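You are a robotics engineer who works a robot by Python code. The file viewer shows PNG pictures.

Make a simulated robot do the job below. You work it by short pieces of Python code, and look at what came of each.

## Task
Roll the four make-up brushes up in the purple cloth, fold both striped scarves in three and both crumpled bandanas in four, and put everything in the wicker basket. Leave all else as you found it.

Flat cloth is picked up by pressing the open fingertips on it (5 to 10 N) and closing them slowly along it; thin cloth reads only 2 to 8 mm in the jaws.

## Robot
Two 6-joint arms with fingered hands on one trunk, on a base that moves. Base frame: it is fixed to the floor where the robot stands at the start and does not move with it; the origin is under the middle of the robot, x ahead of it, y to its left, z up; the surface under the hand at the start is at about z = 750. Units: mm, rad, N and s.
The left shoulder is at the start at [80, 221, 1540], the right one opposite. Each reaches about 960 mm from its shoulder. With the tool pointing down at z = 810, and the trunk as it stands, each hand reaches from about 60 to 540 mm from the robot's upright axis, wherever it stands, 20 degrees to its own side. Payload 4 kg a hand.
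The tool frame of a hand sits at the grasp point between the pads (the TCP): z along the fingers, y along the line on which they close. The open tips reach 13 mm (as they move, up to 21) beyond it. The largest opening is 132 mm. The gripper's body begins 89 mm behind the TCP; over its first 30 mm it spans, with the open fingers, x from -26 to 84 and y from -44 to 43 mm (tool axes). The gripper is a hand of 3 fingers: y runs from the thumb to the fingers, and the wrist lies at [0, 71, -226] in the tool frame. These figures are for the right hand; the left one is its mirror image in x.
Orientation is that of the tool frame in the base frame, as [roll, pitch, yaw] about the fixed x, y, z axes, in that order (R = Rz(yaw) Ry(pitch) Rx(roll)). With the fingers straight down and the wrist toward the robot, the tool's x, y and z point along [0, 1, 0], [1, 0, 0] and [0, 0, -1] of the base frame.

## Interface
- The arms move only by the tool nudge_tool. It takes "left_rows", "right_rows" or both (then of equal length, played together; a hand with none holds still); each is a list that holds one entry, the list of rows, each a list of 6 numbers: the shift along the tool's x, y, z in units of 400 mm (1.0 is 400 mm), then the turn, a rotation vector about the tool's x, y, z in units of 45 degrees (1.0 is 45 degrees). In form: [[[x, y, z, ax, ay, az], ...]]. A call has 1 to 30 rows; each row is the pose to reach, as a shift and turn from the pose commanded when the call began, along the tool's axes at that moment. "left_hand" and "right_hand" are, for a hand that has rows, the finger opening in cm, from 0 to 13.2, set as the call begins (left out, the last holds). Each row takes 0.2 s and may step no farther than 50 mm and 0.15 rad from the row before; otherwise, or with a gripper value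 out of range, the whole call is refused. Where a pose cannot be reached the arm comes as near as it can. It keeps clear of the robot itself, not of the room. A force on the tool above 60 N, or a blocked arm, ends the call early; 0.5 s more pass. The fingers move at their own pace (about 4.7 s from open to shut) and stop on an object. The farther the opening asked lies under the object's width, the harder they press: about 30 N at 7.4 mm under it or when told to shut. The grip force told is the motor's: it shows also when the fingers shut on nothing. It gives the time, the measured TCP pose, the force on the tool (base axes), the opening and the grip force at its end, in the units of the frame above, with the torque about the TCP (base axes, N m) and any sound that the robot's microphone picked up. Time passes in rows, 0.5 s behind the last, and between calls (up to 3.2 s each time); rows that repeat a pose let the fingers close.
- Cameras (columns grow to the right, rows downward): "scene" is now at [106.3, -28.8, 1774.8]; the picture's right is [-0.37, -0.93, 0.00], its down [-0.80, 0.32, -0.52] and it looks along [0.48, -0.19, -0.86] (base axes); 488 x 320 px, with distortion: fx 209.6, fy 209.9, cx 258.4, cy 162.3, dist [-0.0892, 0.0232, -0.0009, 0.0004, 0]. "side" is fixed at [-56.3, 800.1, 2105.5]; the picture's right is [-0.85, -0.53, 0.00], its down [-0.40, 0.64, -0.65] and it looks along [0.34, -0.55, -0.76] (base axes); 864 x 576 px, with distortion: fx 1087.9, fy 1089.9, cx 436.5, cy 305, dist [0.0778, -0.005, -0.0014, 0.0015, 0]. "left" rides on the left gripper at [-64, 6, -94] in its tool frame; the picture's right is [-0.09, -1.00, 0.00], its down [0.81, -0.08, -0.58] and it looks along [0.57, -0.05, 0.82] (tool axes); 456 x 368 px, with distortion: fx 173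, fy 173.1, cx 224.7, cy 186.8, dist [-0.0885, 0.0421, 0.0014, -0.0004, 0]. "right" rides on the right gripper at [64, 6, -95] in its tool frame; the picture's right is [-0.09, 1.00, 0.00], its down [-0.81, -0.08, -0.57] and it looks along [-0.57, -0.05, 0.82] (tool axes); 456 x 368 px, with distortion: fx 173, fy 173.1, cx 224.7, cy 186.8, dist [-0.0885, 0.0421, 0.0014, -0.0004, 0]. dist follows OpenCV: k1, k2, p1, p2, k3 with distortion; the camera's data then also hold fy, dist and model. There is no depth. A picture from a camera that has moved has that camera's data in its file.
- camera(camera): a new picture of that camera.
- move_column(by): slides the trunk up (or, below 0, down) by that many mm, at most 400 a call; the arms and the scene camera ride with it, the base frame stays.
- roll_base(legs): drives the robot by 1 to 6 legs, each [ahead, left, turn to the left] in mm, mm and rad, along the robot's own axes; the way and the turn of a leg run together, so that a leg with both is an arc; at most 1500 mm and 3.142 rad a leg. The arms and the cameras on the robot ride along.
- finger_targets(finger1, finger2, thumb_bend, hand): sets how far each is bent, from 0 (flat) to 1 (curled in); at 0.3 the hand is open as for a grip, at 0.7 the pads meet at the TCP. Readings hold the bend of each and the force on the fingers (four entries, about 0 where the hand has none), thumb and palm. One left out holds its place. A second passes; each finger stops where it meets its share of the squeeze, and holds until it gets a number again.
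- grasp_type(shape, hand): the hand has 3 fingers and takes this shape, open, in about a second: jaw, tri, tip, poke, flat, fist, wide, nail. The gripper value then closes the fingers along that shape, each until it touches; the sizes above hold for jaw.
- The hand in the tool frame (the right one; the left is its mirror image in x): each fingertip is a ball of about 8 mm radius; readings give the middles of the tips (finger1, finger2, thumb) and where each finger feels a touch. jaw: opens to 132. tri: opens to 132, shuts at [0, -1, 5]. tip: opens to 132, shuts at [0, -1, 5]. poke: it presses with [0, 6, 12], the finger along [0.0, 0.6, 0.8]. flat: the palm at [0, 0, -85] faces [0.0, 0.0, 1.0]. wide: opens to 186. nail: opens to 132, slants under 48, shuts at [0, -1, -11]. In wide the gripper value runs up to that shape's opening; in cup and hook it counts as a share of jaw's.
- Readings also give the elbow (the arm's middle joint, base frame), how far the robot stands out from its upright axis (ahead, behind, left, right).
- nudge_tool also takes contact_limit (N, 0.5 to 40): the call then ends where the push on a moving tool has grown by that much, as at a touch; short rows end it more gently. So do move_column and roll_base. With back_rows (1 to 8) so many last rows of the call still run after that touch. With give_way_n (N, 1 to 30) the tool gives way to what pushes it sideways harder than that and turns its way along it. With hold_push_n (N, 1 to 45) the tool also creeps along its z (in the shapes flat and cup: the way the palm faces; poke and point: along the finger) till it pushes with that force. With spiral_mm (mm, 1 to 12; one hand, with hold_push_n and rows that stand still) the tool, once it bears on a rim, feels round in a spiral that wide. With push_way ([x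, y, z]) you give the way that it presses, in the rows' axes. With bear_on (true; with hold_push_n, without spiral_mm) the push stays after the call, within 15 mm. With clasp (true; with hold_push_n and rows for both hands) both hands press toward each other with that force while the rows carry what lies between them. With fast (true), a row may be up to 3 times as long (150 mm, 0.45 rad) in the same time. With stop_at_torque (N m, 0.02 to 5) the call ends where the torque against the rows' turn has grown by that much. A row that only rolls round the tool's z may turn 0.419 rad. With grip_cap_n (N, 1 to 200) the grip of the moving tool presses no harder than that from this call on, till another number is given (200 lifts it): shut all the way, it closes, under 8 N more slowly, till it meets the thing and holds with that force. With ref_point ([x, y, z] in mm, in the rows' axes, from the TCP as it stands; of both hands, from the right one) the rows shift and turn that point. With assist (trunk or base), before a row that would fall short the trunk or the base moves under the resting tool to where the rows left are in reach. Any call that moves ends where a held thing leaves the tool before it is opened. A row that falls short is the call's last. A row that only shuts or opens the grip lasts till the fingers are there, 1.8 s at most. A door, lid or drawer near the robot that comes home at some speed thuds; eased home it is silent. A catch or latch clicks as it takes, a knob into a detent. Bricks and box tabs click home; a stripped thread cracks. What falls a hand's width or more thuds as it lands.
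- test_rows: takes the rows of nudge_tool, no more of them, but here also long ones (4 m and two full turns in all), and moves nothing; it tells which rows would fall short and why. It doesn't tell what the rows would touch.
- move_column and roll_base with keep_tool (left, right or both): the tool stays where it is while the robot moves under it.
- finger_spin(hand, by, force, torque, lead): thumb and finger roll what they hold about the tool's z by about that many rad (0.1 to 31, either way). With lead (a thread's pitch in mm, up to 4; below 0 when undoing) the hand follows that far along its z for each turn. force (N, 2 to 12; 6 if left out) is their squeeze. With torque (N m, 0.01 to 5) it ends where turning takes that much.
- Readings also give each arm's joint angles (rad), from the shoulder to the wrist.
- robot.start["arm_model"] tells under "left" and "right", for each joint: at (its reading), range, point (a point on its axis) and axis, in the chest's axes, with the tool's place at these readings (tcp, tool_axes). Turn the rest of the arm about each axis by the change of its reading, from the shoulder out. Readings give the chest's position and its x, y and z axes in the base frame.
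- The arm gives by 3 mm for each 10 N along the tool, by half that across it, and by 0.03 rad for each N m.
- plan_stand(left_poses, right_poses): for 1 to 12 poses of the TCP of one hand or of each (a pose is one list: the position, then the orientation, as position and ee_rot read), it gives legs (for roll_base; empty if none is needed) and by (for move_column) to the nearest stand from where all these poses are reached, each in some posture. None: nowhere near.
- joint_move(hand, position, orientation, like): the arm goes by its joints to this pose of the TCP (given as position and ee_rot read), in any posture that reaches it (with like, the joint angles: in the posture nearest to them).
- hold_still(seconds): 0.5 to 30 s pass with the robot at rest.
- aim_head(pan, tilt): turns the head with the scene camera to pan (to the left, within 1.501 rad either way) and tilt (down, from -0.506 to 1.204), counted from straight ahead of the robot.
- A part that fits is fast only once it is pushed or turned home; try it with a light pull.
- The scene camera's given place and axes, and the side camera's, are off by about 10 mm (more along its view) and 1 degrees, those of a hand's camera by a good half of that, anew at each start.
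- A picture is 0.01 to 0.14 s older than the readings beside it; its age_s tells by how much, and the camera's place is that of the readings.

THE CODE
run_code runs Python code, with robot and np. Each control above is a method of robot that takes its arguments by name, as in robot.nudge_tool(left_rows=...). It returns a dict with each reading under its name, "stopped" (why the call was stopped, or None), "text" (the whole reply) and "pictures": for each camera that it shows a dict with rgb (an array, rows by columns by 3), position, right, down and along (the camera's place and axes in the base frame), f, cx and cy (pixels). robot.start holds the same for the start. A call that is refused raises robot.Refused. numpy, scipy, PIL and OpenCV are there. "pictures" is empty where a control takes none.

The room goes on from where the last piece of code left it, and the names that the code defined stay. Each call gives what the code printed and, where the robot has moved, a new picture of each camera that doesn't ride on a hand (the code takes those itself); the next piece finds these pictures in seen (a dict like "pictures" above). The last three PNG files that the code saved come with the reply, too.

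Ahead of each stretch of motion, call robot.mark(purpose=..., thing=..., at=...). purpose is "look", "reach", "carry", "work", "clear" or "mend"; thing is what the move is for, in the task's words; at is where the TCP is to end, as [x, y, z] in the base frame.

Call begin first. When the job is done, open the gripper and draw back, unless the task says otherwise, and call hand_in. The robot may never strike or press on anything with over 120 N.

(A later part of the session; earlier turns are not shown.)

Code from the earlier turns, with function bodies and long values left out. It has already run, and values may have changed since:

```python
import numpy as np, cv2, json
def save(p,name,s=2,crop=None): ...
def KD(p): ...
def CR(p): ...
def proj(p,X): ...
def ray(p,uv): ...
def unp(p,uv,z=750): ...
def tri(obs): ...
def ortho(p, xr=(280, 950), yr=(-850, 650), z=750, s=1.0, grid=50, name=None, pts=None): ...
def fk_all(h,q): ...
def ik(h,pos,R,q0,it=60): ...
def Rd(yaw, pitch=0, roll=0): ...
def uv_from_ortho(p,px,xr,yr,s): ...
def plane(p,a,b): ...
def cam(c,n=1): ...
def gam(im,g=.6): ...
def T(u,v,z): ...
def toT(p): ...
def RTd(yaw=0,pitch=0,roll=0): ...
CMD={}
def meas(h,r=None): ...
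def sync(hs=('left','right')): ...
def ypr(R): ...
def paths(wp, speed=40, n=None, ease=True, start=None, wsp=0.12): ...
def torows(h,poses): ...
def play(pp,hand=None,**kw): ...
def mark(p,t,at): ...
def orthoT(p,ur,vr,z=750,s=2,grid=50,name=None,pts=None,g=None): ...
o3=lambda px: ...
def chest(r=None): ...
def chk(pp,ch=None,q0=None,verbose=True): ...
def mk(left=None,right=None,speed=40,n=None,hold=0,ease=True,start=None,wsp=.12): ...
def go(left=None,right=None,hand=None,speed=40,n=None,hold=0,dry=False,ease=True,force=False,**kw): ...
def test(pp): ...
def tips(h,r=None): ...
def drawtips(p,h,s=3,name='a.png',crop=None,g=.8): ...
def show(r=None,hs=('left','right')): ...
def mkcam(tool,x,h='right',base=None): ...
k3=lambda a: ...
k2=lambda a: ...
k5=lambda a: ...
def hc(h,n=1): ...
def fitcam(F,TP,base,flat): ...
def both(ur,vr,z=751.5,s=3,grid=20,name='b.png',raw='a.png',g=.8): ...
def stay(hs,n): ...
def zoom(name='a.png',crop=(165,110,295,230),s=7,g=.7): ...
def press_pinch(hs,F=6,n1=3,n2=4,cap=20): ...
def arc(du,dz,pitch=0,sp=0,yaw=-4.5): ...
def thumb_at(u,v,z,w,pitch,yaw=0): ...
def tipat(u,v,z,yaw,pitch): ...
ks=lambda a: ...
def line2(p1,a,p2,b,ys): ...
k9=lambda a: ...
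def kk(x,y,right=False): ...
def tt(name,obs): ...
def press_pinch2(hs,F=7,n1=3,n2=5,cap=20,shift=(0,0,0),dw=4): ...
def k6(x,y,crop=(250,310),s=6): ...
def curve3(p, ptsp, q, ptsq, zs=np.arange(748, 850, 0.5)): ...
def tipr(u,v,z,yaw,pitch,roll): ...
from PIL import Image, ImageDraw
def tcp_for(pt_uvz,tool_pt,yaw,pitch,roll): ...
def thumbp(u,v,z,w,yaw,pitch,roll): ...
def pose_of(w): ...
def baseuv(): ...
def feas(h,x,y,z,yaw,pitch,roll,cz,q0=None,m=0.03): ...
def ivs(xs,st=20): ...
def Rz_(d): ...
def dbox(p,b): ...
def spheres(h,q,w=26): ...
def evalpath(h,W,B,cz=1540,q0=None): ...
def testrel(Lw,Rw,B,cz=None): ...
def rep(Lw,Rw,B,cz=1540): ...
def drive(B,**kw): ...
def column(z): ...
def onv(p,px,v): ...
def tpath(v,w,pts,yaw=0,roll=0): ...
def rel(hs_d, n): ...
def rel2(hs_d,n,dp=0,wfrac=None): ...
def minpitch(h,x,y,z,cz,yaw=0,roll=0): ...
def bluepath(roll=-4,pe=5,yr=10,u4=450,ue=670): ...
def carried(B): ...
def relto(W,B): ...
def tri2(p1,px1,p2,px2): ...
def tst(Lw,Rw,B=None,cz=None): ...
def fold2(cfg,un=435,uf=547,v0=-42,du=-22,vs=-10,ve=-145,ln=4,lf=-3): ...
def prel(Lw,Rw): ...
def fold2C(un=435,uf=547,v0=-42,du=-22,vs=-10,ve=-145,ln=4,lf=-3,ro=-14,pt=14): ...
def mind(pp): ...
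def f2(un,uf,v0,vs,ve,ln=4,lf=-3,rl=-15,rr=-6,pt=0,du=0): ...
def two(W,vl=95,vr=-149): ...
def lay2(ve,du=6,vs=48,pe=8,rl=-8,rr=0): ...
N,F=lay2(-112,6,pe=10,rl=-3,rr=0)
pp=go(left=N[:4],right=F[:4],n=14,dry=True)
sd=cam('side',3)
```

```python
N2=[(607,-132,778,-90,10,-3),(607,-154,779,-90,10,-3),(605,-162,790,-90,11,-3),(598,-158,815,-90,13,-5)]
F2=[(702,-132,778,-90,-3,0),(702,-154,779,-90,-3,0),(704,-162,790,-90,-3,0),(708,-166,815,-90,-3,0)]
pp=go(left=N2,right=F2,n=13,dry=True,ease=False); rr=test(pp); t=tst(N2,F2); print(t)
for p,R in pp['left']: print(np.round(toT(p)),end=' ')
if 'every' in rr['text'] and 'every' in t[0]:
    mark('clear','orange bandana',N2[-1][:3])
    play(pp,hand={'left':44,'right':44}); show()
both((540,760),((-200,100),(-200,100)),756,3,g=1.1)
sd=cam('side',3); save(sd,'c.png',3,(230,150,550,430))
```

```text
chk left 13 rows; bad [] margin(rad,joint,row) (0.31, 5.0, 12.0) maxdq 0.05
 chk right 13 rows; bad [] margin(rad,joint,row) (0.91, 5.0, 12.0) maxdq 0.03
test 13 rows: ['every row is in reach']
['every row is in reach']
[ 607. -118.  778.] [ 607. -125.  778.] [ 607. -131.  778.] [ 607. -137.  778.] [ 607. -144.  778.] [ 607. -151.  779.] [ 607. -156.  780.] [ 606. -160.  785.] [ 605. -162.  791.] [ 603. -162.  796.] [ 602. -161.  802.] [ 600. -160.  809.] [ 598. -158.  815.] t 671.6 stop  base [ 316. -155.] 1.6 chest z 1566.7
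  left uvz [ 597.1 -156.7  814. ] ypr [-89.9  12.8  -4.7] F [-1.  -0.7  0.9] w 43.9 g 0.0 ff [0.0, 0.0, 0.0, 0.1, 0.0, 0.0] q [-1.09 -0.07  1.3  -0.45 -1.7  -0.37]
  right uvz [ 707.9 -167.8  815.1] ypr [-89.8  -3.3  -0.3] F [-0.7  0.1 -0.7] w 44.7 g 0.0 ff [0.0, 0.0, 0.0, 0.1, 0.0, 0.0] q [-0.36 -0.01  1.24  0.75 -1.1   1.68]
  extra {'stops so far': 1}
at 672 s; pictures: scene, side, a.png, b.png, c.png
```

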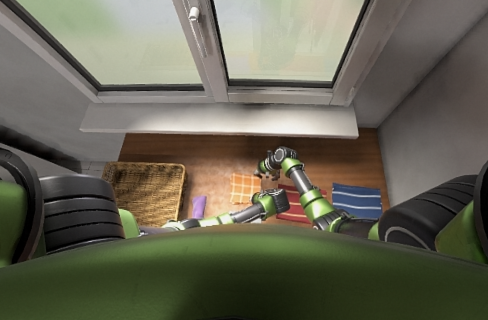

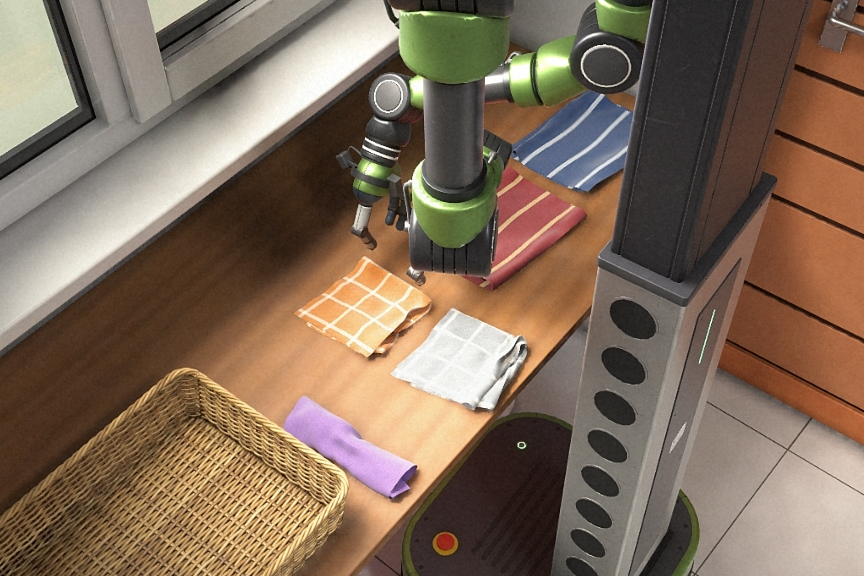

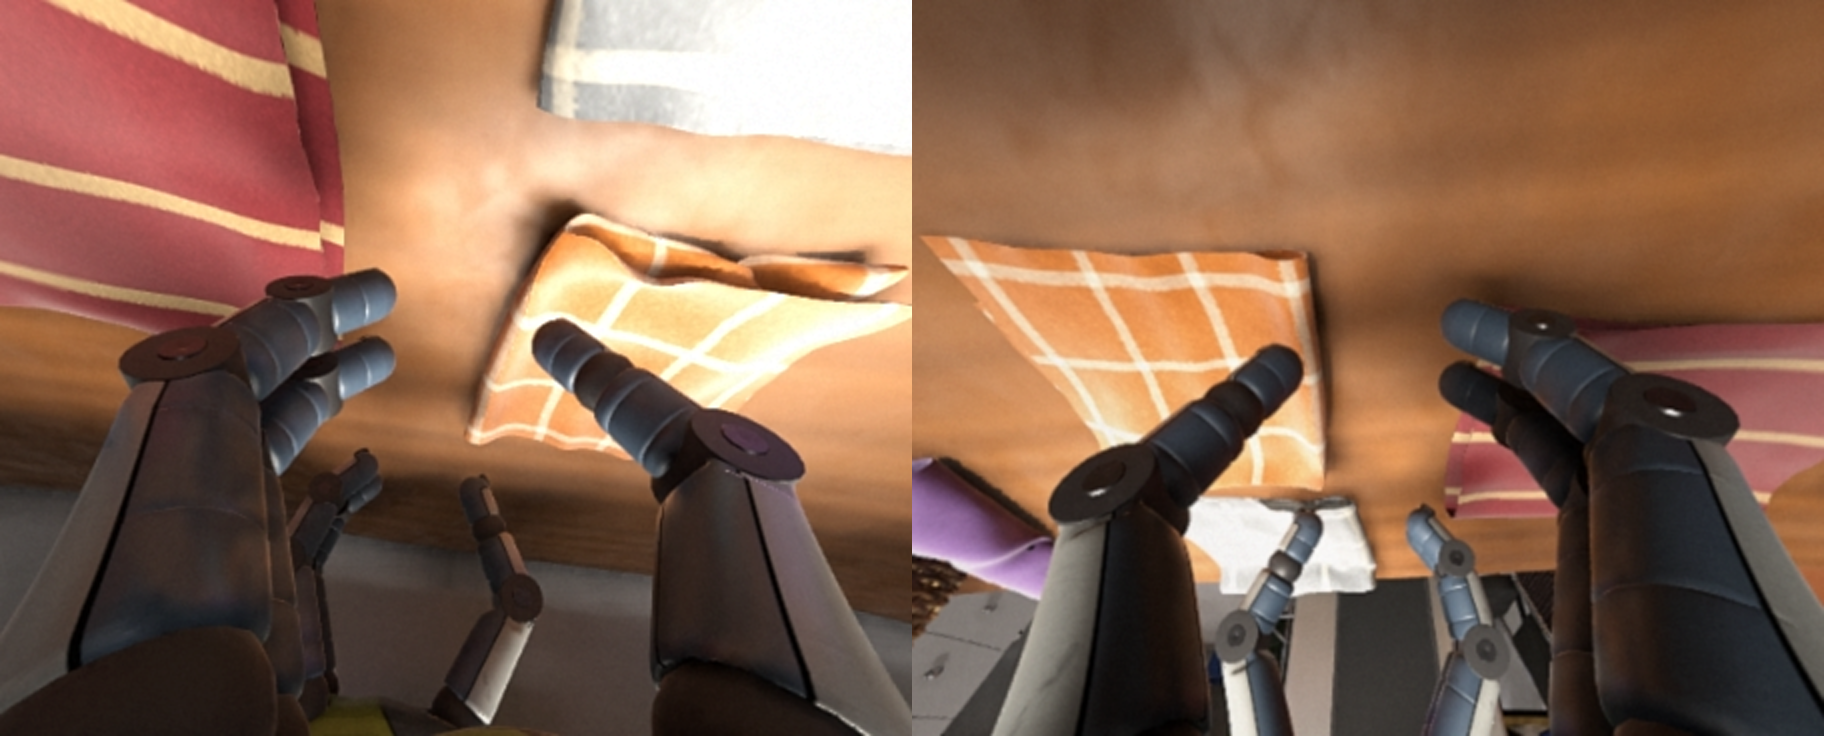

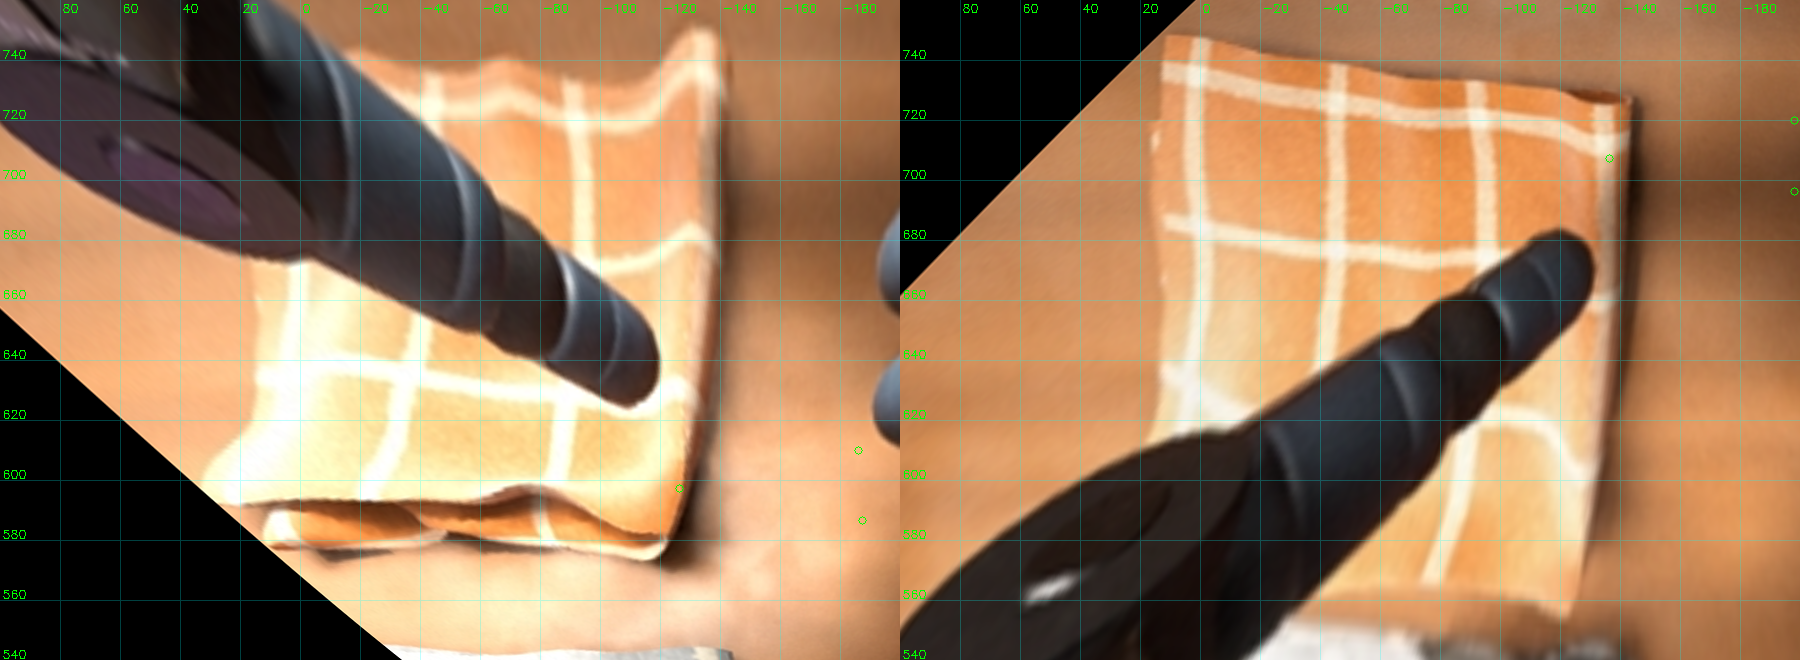

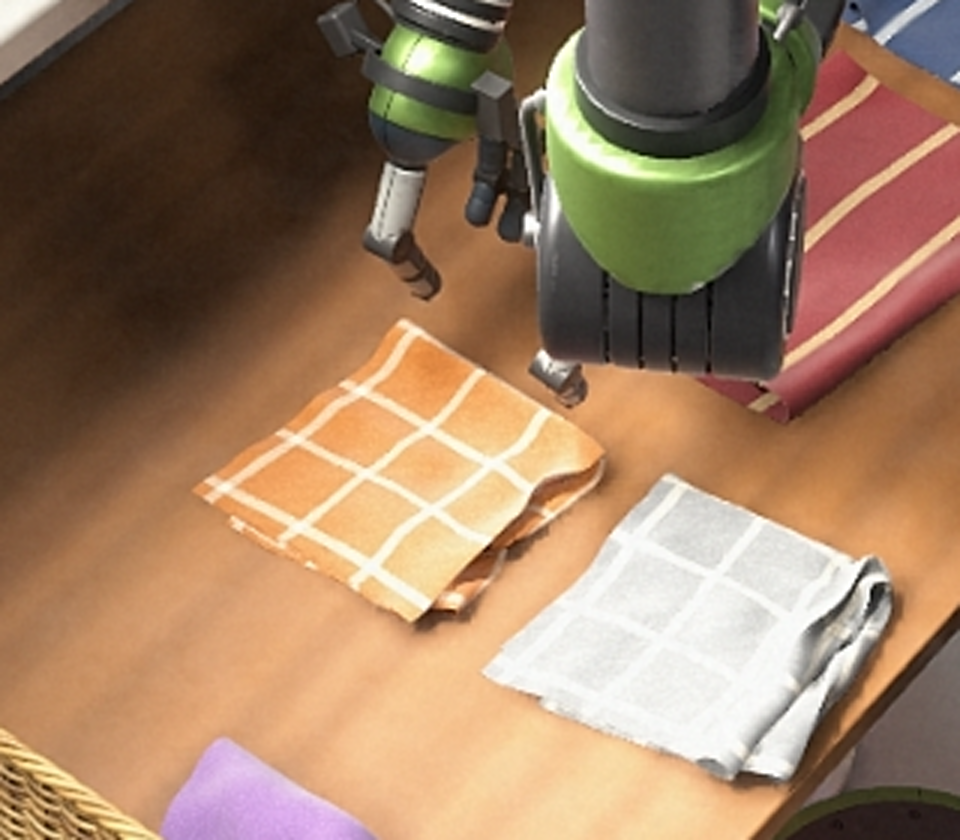

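```python
sd=cam('side',6); sc=cam('scene',6)
Image.fromarray(np.hstack([orthoT(sd,(370,790),(100,700),760,1.6,50,g=.9),orthoT(sd,(370,790),(100,700),840,1.6,50,g=.9)])).save('a.png')
Image.fromarray(np.hstack([orthoT(sc,(370,790),(100,700),760,1.6,50,g=.9),orthoT(sc,(370,790),(100,700),840,1.6,50,g=.9)])).save('b.png')
for B in ((230,250,0),(260,250,0),(230,320,0),(260,320,0),(200,280,0)):
  for pt,ro in ((0,0),(10,0),(15,0),(0,-15),(10,-15),(10,10)):
    W=[(498,168,800,90,0,0),(498,168,766,90,0,0),(505,165,860,90,pt*.6,ro*.6),(520,200,940,90,pt,ro),(560,350,940,90,pt,ro),(571,470,870,90,pt*.6,ro*.6),(571,500,825,90,0,0),(571,590,776,90,0,10),(571,570,870,90,pt*.6,0)]
    print(B,pt,ro,end=''); rep(W,None,B,1566.7)
```

```text
(230, 250, 0) 0 0  left ok 111111111 mg [0.95, 0.98, 0.82, 0.73, 0.55, 0.41, 0.46, 0.58, 0.22] clear []
(230, 250, 0) 10 0  left ok 111111111 mg [0.95, 0.98, 0.77, 0.69, 0.6, 0.48, 0.46, 0.58, 0.27] clear []
(230, 250, 0) 15 0  left ok 111111111 mg [0.95, 0.98, 0.74, 0.67, 0.58, 0.52, 0.46, 0.58, 0.29] clear []
(230, 250, 0) 0 -15  left ok 111111111 mg [0.95, 0.98, 0.95, 0.74, 0.46, 0.31, 0.46, 0.58, 0.22] clear []
(230, 250, 0) 10 -15  left ok 111111111 mg [0.95, 0.98, 0.91, 0.7, 0.61, 0.37, 0.46, 0.58, 0.27] clear []
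(230, 250, 0) 10 10  left ok 111111111 mg [0.95, 0.98, 0.65, 0.61, 0.59, 0.56, 0.46, 0.58, 0.27] clear []
(260, 250, 0) 0 0  left ok 111111111 mg [0.86, 0.9, 0.73, 0.69, 0.59, 0.41, 0.44, 0.56, 0.2] clear []
(260, 250, 0) 10 0  left ok 111111111 mg [0.86, 0.9, 0.67, 0.65, 0.55, 0.48, 0.44, 0.56, 0.24] clear []
(260, 250, 0) 15 0  left ok 111111111 mg [0.86, 0.9, 0.62, 0.61, 0.54, 0.51, 0.44, 0.56, 0.26] clear []
(260, 250, 0) 0 -15  left ok 111111111 mg [0.86, 0.9, 0.89, 0.7, 0.47, 0.29, 0.44, 0.56, 0.2] clear []
(260, 250, 0) 10 -15  left ok 111111111 mg [0.86, 0.9, 0.86, 0.66, 0.63, 0.34, 0.44, 0.56, 0.24] clear []
(260, 250, 0) 10 10  left ok 111111111 mg [0.86, 0.9, 0.54, 0.52, 0.55, 0.56, 0.44, 0.56, 0.24] clear []
(230, 320, 0) 0 0  left ok 111111111 mg [0.82, 0.86, 0.68, 0.64, 0.7, 0.58, 0.61, 0.68, 0.35] clear []
(230, 320, 0) 10 0  left ok 111111111 mg [0.82, 0.86, 0.62, 0.59, 0.65, 0.67, 0.61, 0.68, 0.41] clear []
(230, 320, 0) 15 0  left ok 111111111 mg [0.82, 0.86, 0.58, 0.55, 0.63, 0.72, 0.61, 0.68, 0.44] clear []
(230, 320, 0) 0 -15  left ok 111111111 mg [0.82, 0.86, 0.9, 0.84, 0.67, 0.49, 0.61, 0.68, 0.35] clear []
(230, 320, 0) 10 -15  left ok 111111111 mg [0.82, 0.86, 0.85, 0.79, 0.69, 0.57, 0.61, 0.68, 0.41] clear []
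(230, 320, 0) 10 10  left ok 111111111 mg [0.82, 0.86, 0.52, 0.48, 0.66, 0.72, 0.61, 0.68, 0.41] clear []
(260, 320, 0) 0 0  left ok 111111111 mg [0.72, 0.79, 0.59, 0.57, 0.65, 0.59, 0.61, 0.67, 0.33] clear []
(260, 320, 0) 10 0  left ok 111111111 mg [0.72, 0.79, 0.51, 0.49, 0.6, 0.69, 0.61, 0.67, 0.4] clear []
(260, 320, 0) 15 0  left ok 111111111 mg [0.72, 0.79, 0.46, 0.43, 0.59, 0.72, 0.61, 0.67, 0.43] clear []
(260, 320, 0) 0 -15  left ok 111111111 mg [0.72, 0.79, 0.82, 0.79, 0.7, 0.49, 0.61, 0.67, 0.33] clear []
(260, 320, 0) 10 -15  left ok 111111111 mg [0.72, 0.79, 0.73, 0.76, 0.64, 0.57, 0.61, 0.67, 0.4] clear []
(260, 320, 0) 10 10  left ok 111111111 mg [0.72, 0.79, 0.42, 0.4, 0.62, 0.74, 0.61, 0.67, 0.4] clear []
(200, 280, 0) 0 0  left ok 111111111 mg [0.98, 0.93, 0.83, 0.78, 0.59, 0.48, 0.53, 0.64, 0.29] clear []
(200, 280, 0) 10 0  left ok 111111111 mg [0.98, 0.93, 0.79, 0.77, 0.67, 0.56, 0.53, 0.64, 0.35] clear []
(200, 280, 0) 15 0  left ok 111111111 mg [0.98, 0.93, 0.77, 0.74, 0.65, 0.6, 0.53, 0.64, 0.38] clear []
(200, 280, 0) 0 -15  left ok 111111111 mg [0.98, 0.93, 1.05, 0.83, 0.53, 0.39, 0.53, 0.64, 0.29] clear []
(200, 280, 0) 10 -15  left ok 111111111 mg [0.98, 0.93, 1.02, 0.78, 0.7, 0.46, 0.53, 0.64, 0.35] clear []
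(200, 280, 0) 10 10  left ok 111111111 mg [0.98, 0.93, 0.67, 0.63, 0.67, 0.62, 0.53, 0.64, 0.35] clear []
at 672 s; pictures: a.png, b.png
```

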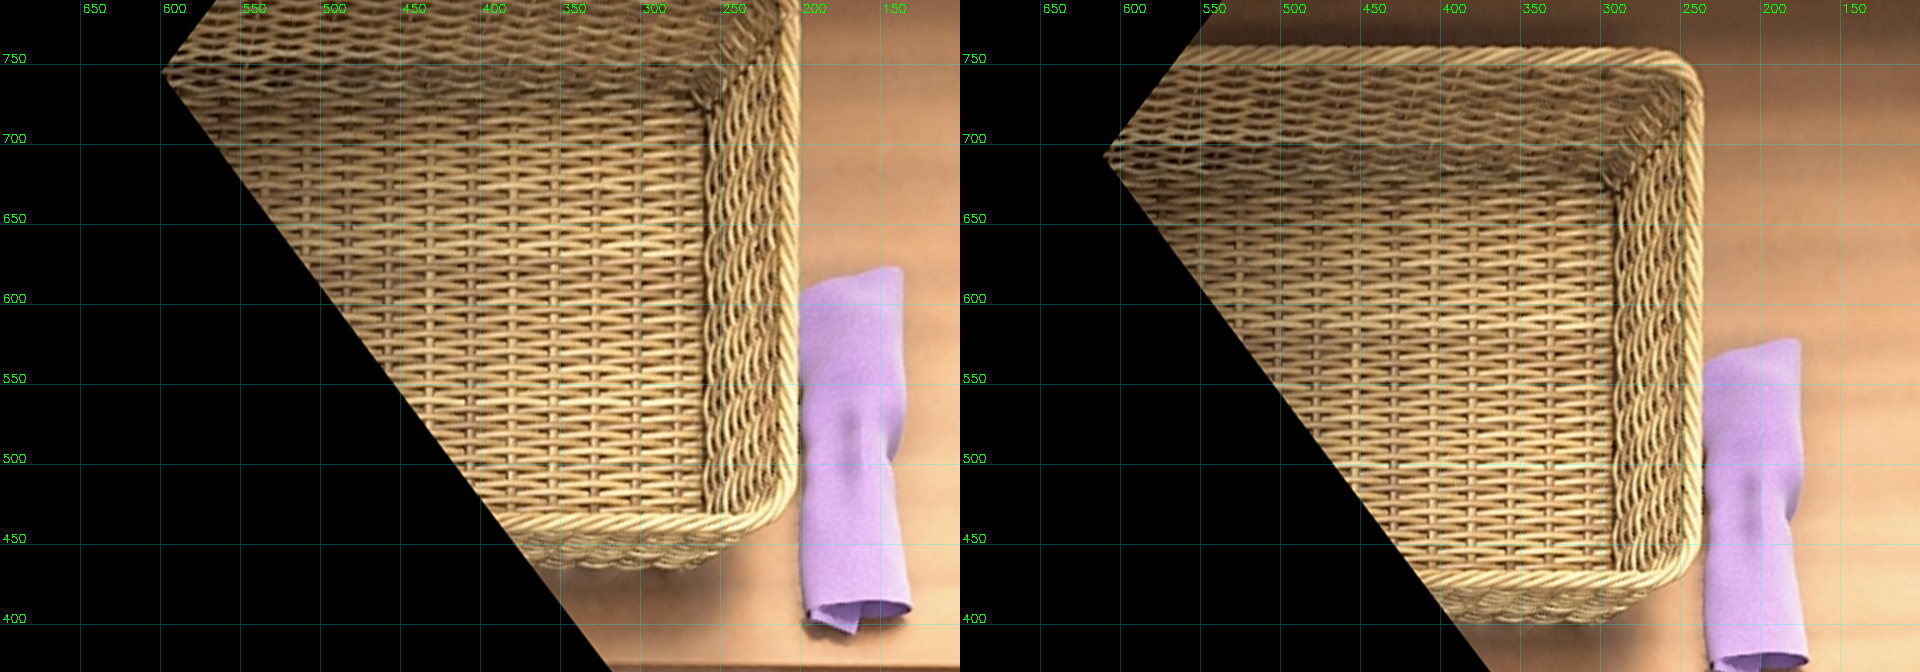

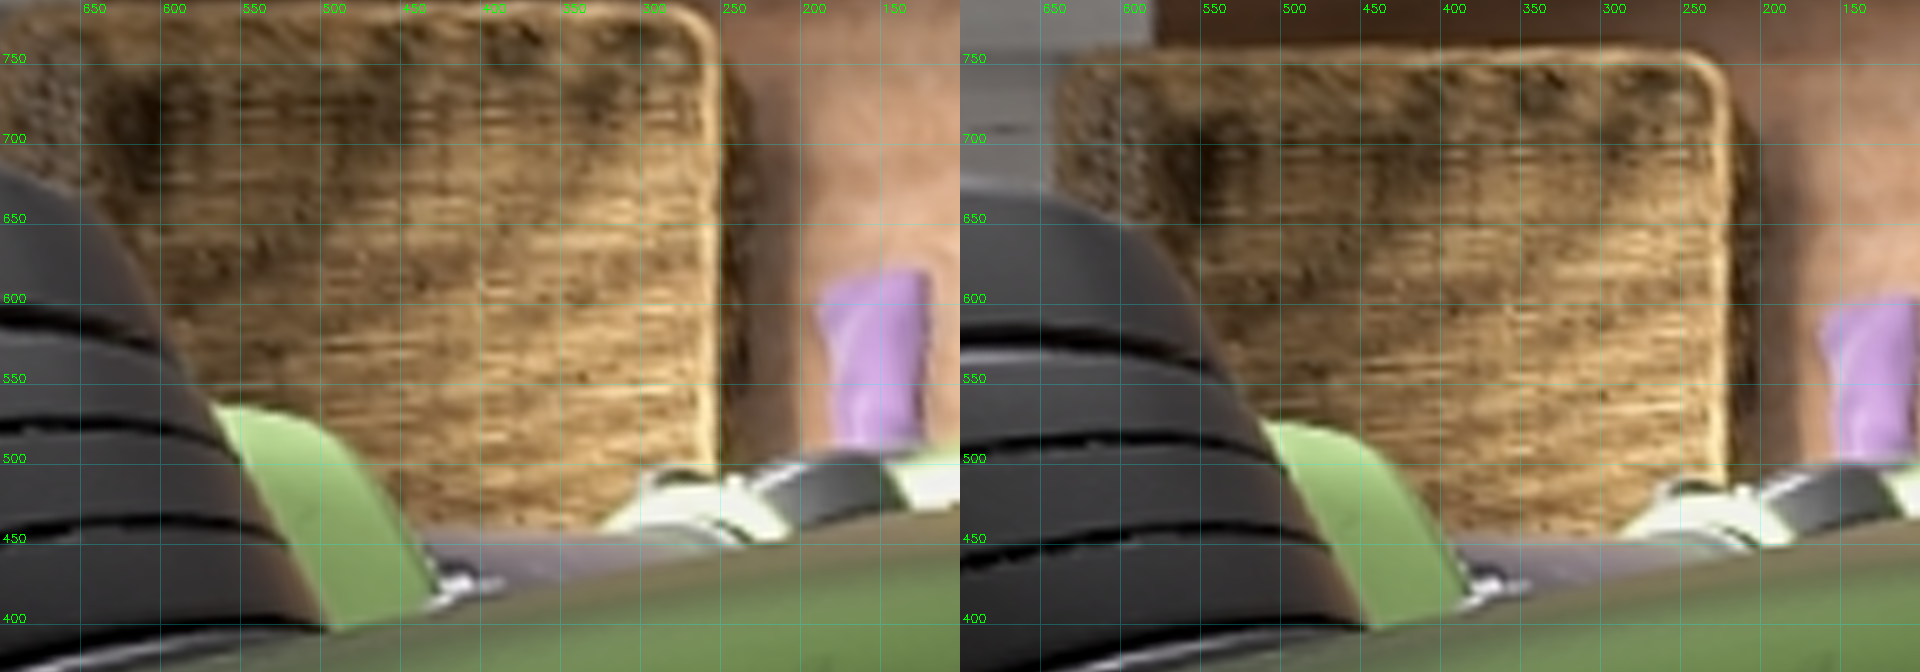

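```python
B=(240,260,0)
Lf=relto([(498,166,832,90,0,0)],B)[0]; Rf=relto([(540,-60,890,0,22,0)],B)[0]; print(np.round(Lf),np.round(Rf))
Lw=[(575,-150,828,-50,12,-2),(562,-170,835,0,12,0),(565,-210,834,48,7,0),Lf]
Rw=[(705,-260,830,-68,3,0),(680,-360,855,-40,11,0),(650,-430,878,-15,18,0),Rf]
pp=go(left=Lw,right=Rw,n=24,dry=True); print(mind(pp)); rr=test(pp); print(tst(Lw,Rw))
```

```text
[ 577. -242.  832.   92.    0.    0.] [ 625. -467.  890.    2.   22.    0.]
 chk left 24 rows; bad [] margin(rad,joint,row) (0.17, 5.0, 5.0) maxdq 0.14
 chk right 24 rows; bad [] margin(rad,joint,row) (0.16, 5.0, 14.0) maxdq 0.11
[ 69  69  64  58  47  43  45  54  67  83  97  94  93  96 100  94  92  94
  99 107 103  98  94  93]
test 24 rows: ['left hand would fall short: row 24 (row 24: joint 6 at its end (1 is at the shoulder); short by 1.0 mm and 0.593 rad; another posture of the arm reaches the last pose; with assist the robot looks for a place from which the rows are in reach)']
['left hand would fall short: row 4 (row 4: joint 6 at its end (1 is at the shoulder); short by 4.0 mm and 0.611 rad; another posture of the arm reaches']
at 672 s; pictures: scene, side
```

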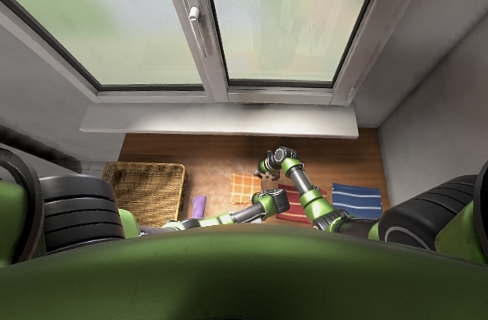

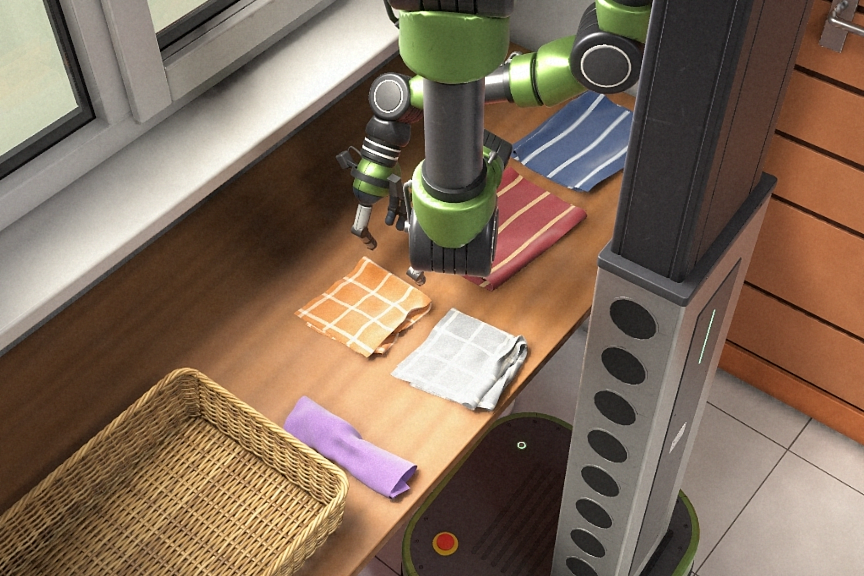

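```python
Lf=relto([(498,160,832,78,0,0)],B)[0]
Lw=[(575,-150,828,-50,12,-2),(562,-170,835,0,12,0),(565,-210,834,42,7,0),Lf]
pp=go(left=Lw,right=Rw,n=22,dry=True); print(mind(pp)); rr=test(pp); t=tst(Lw,Rw); print(t)
if 'every' in rr['text'] and 'every' in t[0]:
    mark('reach','purple cloth with the make-up brushes',(498,166,832))
    r=play(pp,hand={'left':63})
    if not r['stopped']:
        r=drive(B); print(r['stopped'])
    show()
l=hc('left'); save(gam(l['rgb'],.9),'a.png',2)
orthoT(l,(370,660),(60,300),772,3.2,20,name='b.png',pts=toT(tips('left')),g=.9)
```

```text
chk left 22 rows; bad [] margin(rad,joint,row) (0.17, 5.0, 5.0) maxdq 0.13
 chk right 22 rows; bad [] margin(rad,joint,row) (0.16, 5.0, 14.0) maxdq 0.12
[ 69  69  64  57  46  43  46  56  70  87  96  94  95  98  95  90  90  94
 101  98  91  89]
test 22 rows: ['every row is in reach']
['every row is in reach']
None
t 679.9 stop  base [237. 258.] 0.3 chest z 1566.7
  left uvz [496.2 155.1 830.4] ypr [77.9 -0.3  0.4] F [-0.5 -1.  -0.6] w 62.6 g 0.0 ff [0.1, 0.0, 0.1, 0.1, 0.0, 0.0] q [-0.92 -0.09  1.38  0.67 -0.91  1.96]
  right uvz [539.1 -68.7 889.6] ypr [-0.1 21.8 -0.6] F [-0.3  0.3  0.9] w 44.7 g 0.0 ff [0.0, 0.1, 0.1, 0.1, 0.1, 0.1] q [ 0.47 -0.39  1.84 -0.15 -1.73 -0.47]
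  extra {'stops so far': 1}
at 680 s; pictures: scene, side, a.png, b.png
```

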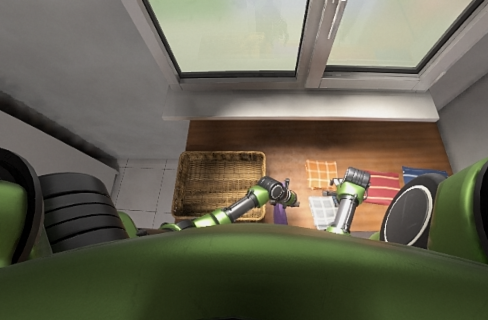

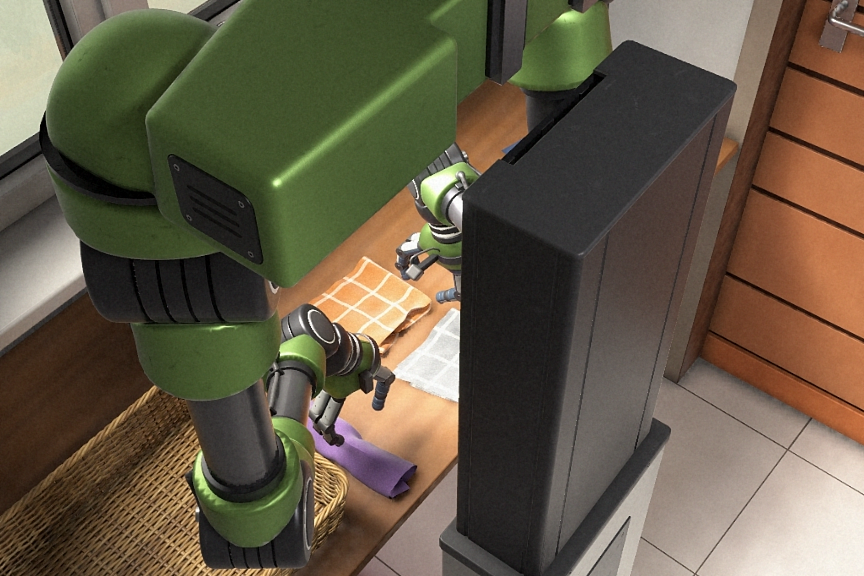

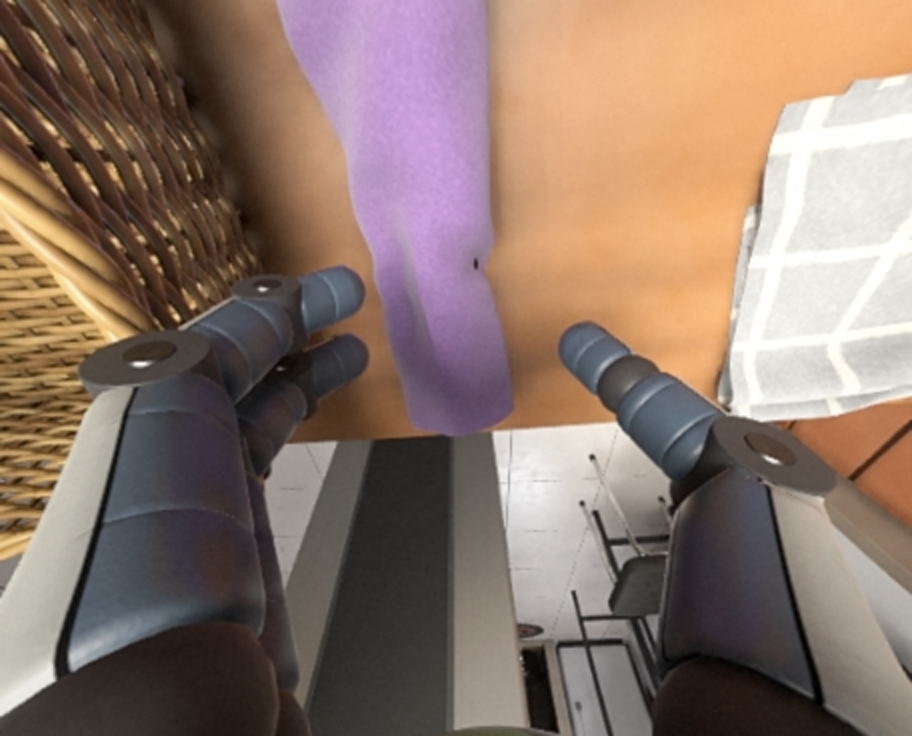

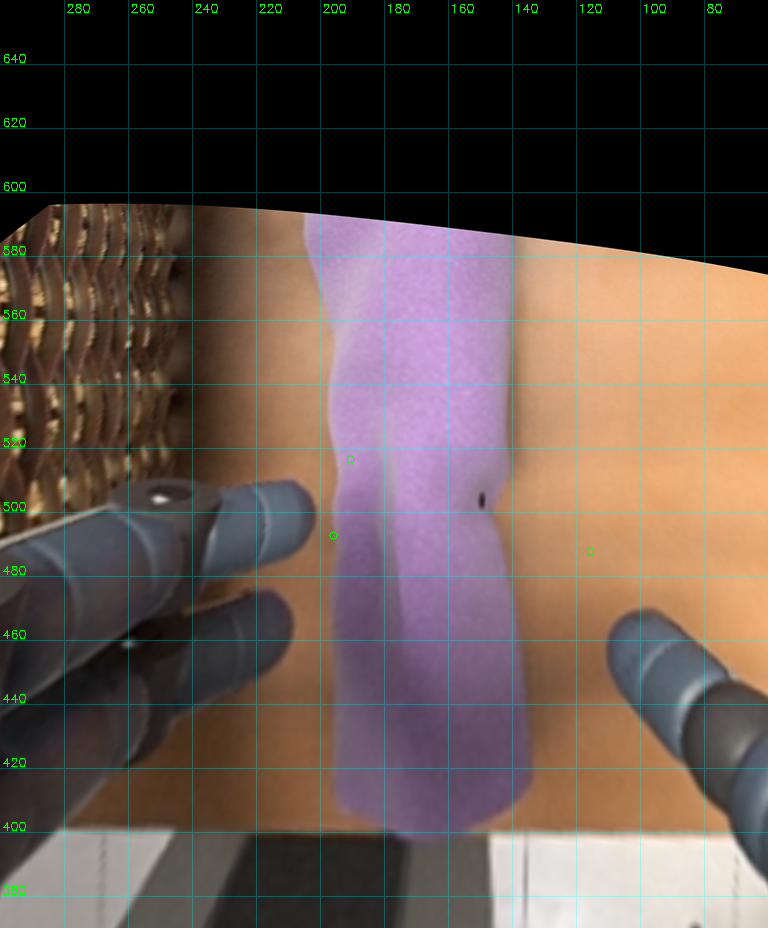

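```python
Lw=[(498,166,800,89,0,0),(498,167.5,766.5,90,0,0)]
mark('reach','purple cloth with the make-up brushes',Lw[-1][:3])
go(left=Lw,n=6,contact_limit=10)
show(hs=['left'])
l=hc('left'); save(gam(l['rgb'],.9),'a.png',2)
orthoT(l,(400,620),(80,280),770,3.5,20,name='b.png',pts=toT(tips('left')),g=.9)
```

```text
t 683.2 stop  base [237. 258.] 0.3 chest z 1566.7
  left uvz [497.7 169.3 767.3] ypr [89.8 -0.  -0.3] F [-0.3  0.1  0.2] w 62.6 g 0.0 ff [0.0, 0.0, 0.0, 0.1, 0.1, 0.0] q [-0.93 -0.05  1.13  0.75 -0.61  1.96]
  extra {'stops so far': 1}
at 683 s; pictures: scene, side, a.png, b.png
```

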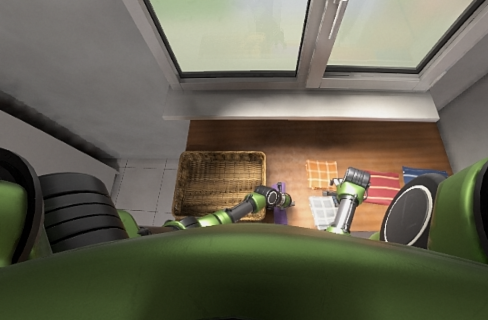

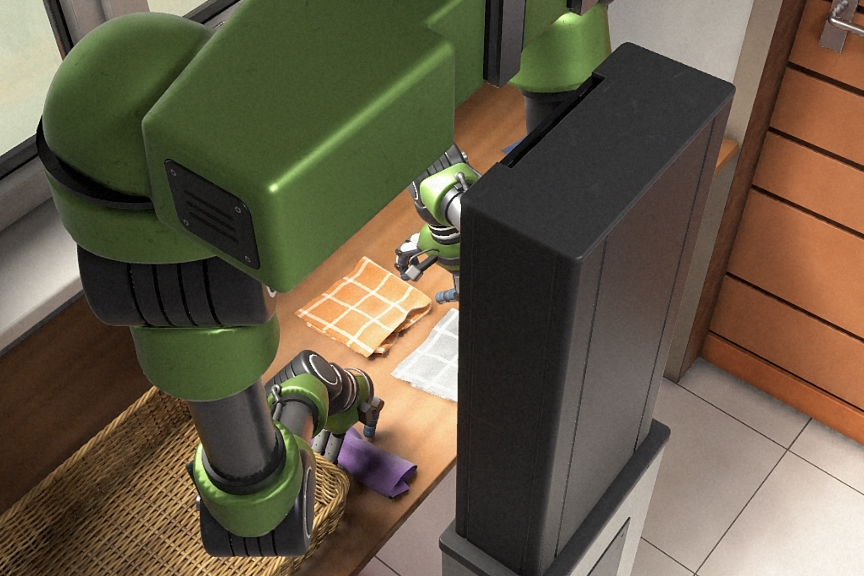

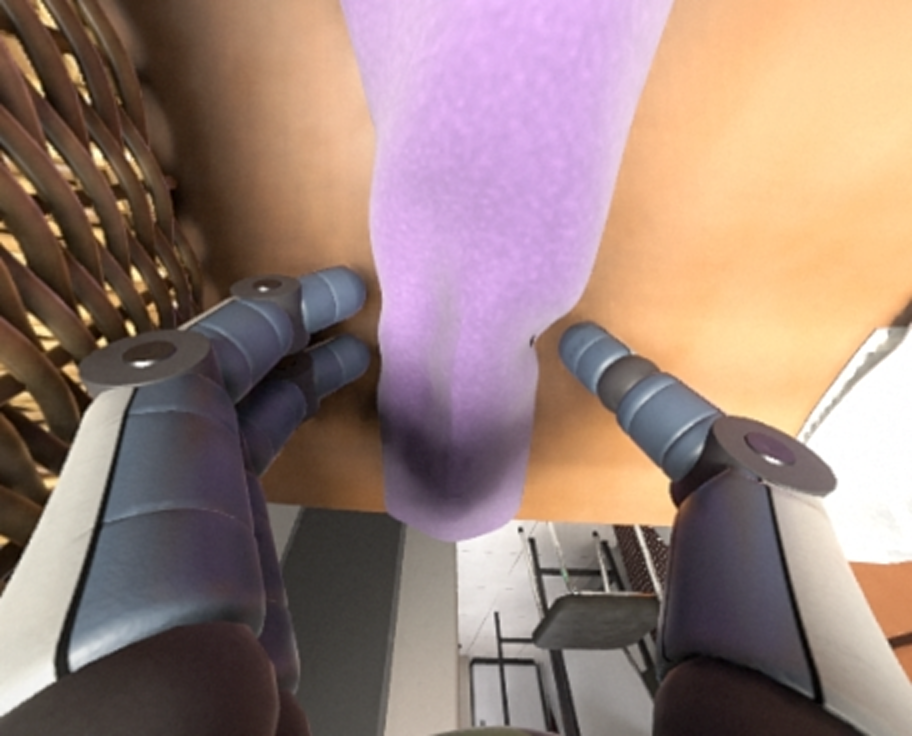

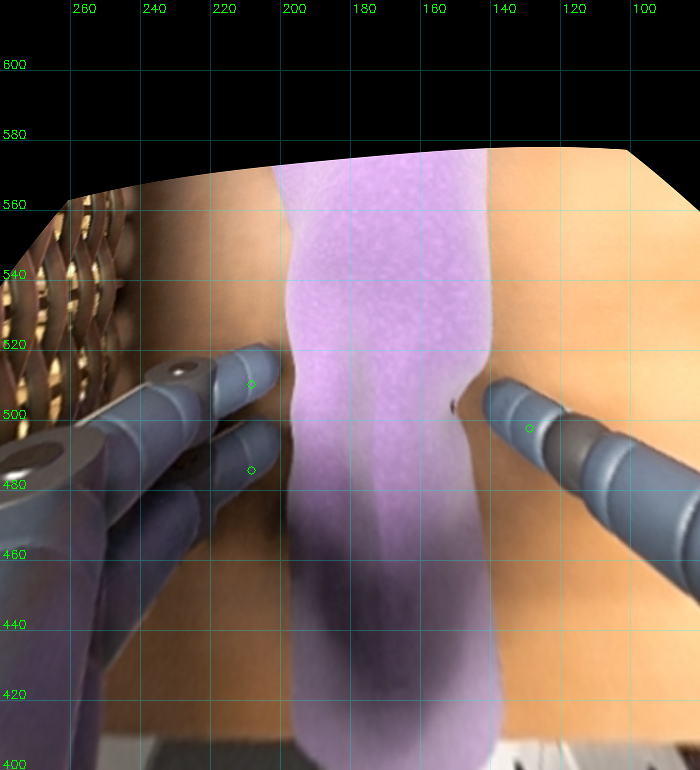

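```python
mark('carry','purple cloth with the make-up brushes',(571,585,776))
r=play(stay(['left'],10),hand={'left':0},hold_push_n=4,grip_cap_n=25)
p,R=CMD['left'];CMD['left']=(p+R[:,2]*0.3*max(0,r['left_contact_force'][2]),R)
show(hs=['left'])
l=hc('left'); save(gam(l['rgb'],.9),'a.png',2)
```

```text
t 686.9 stop  base [237. 258.] 0.3 chest z 1566.7
  left uvz [497.6 169.4 765. ] ypr [89.8 -0.1 -0.3] F [-0.4 -0.3  4.6] w 40.7 g 25.2 ff [12.8, 12.1, 0.0, 0.0, 25.1, 0.0] q [-0.92 -0.05  1.11  0.76 -0.61  1.96]
  extra {'left_mean force': [-0.63, -0.56, 4.31], 'left_touch': [[-11.1, 23.6, 5.1], [12.2, 23.3, 5.8], [-0.3, -22.2, 4.4]], 'right_mean force': [0.1, 0.61, 1.09], 'stops so far': 1}
at 687 s; pictures: scene, side, a.png
```

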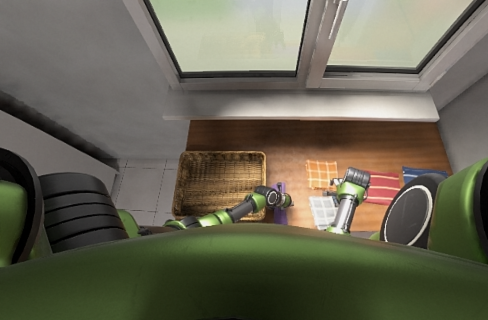

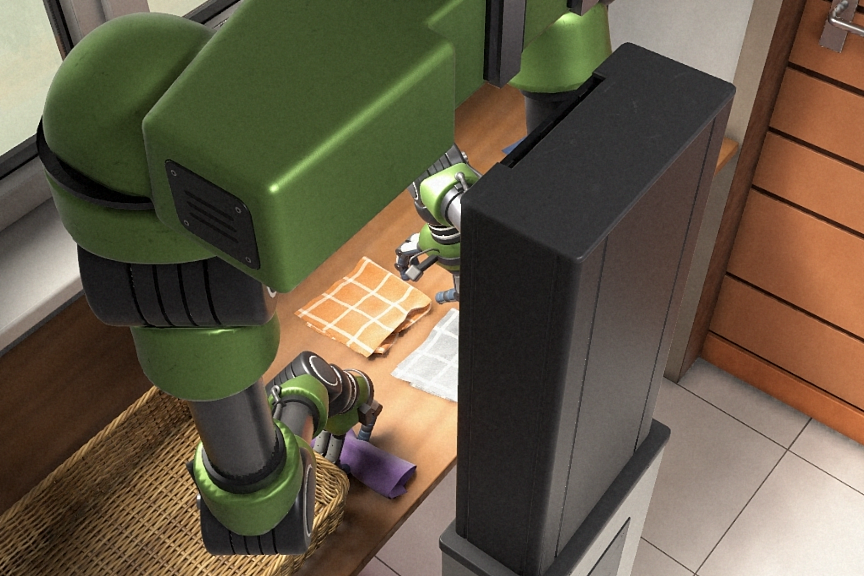

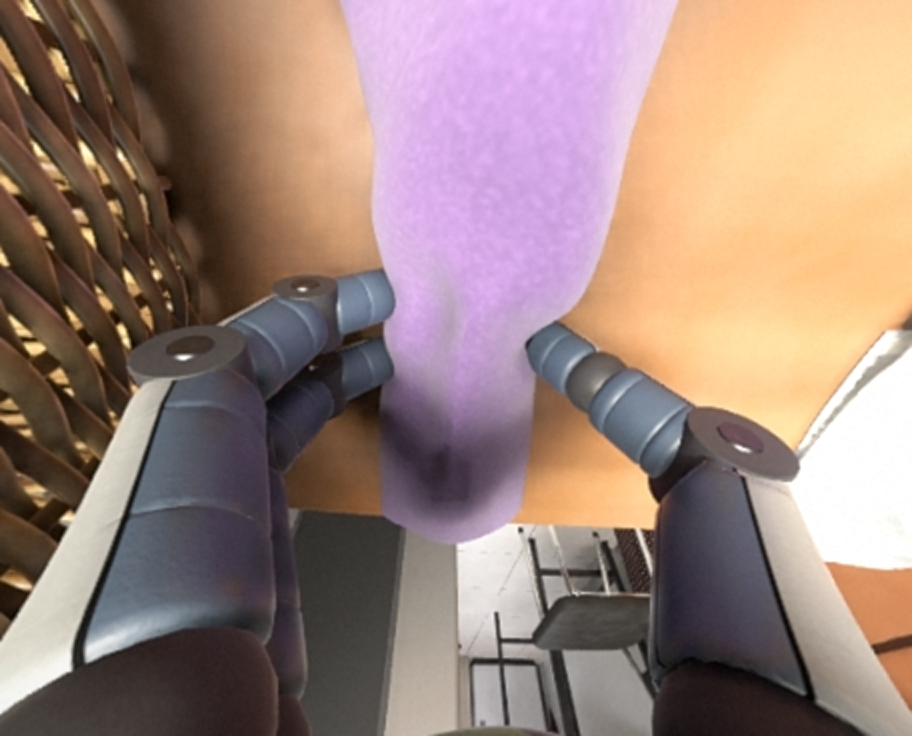

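```python
Lw=[(498,168,775,90,0,0),(500,163,810,90,0,0),(508,160,865,90,0,0)]
go(left=Lw,n=10)
show(hs=['left'])
l=hc('left'); r=hc('right')
Image.fromarray(np.hstack([cv2.resize(gam(q['rgb'],.9),None,fx=2,fy=2,interpolation=cv2.INTER_CUBIC) for q in (l,r)])).save('a.png')
sd=cam('side',3); save(sd,'c.png',4,(260,300,480,540))
sc=cam('scene',3); save(sc,'b.png',6,(200,150,340,240))
```

```text
t 690.6 stop  base [237. 258.] 0.3 chest z 1566.7
  left uvz [507.3 160.  865.7] ypr [90.3 -0.1  0.3] F [-0.7  0.  -1. ] w 10.5 g 24.9 ff [0.6, 0.6, 0.0, 0.1, 1.6, 0.0] q [-0.92 -0.14  1.53  0.52 -0.88  2.26]
  extra {'left_touch': [[-11.0, 7.3, -5.2], [12.0, 12.4, -7.8], [0.5, 1.5, -5.8]], 'stops so far': 1}
at 692 s; pictures: scene, side, a.png, c.png, b.png
```

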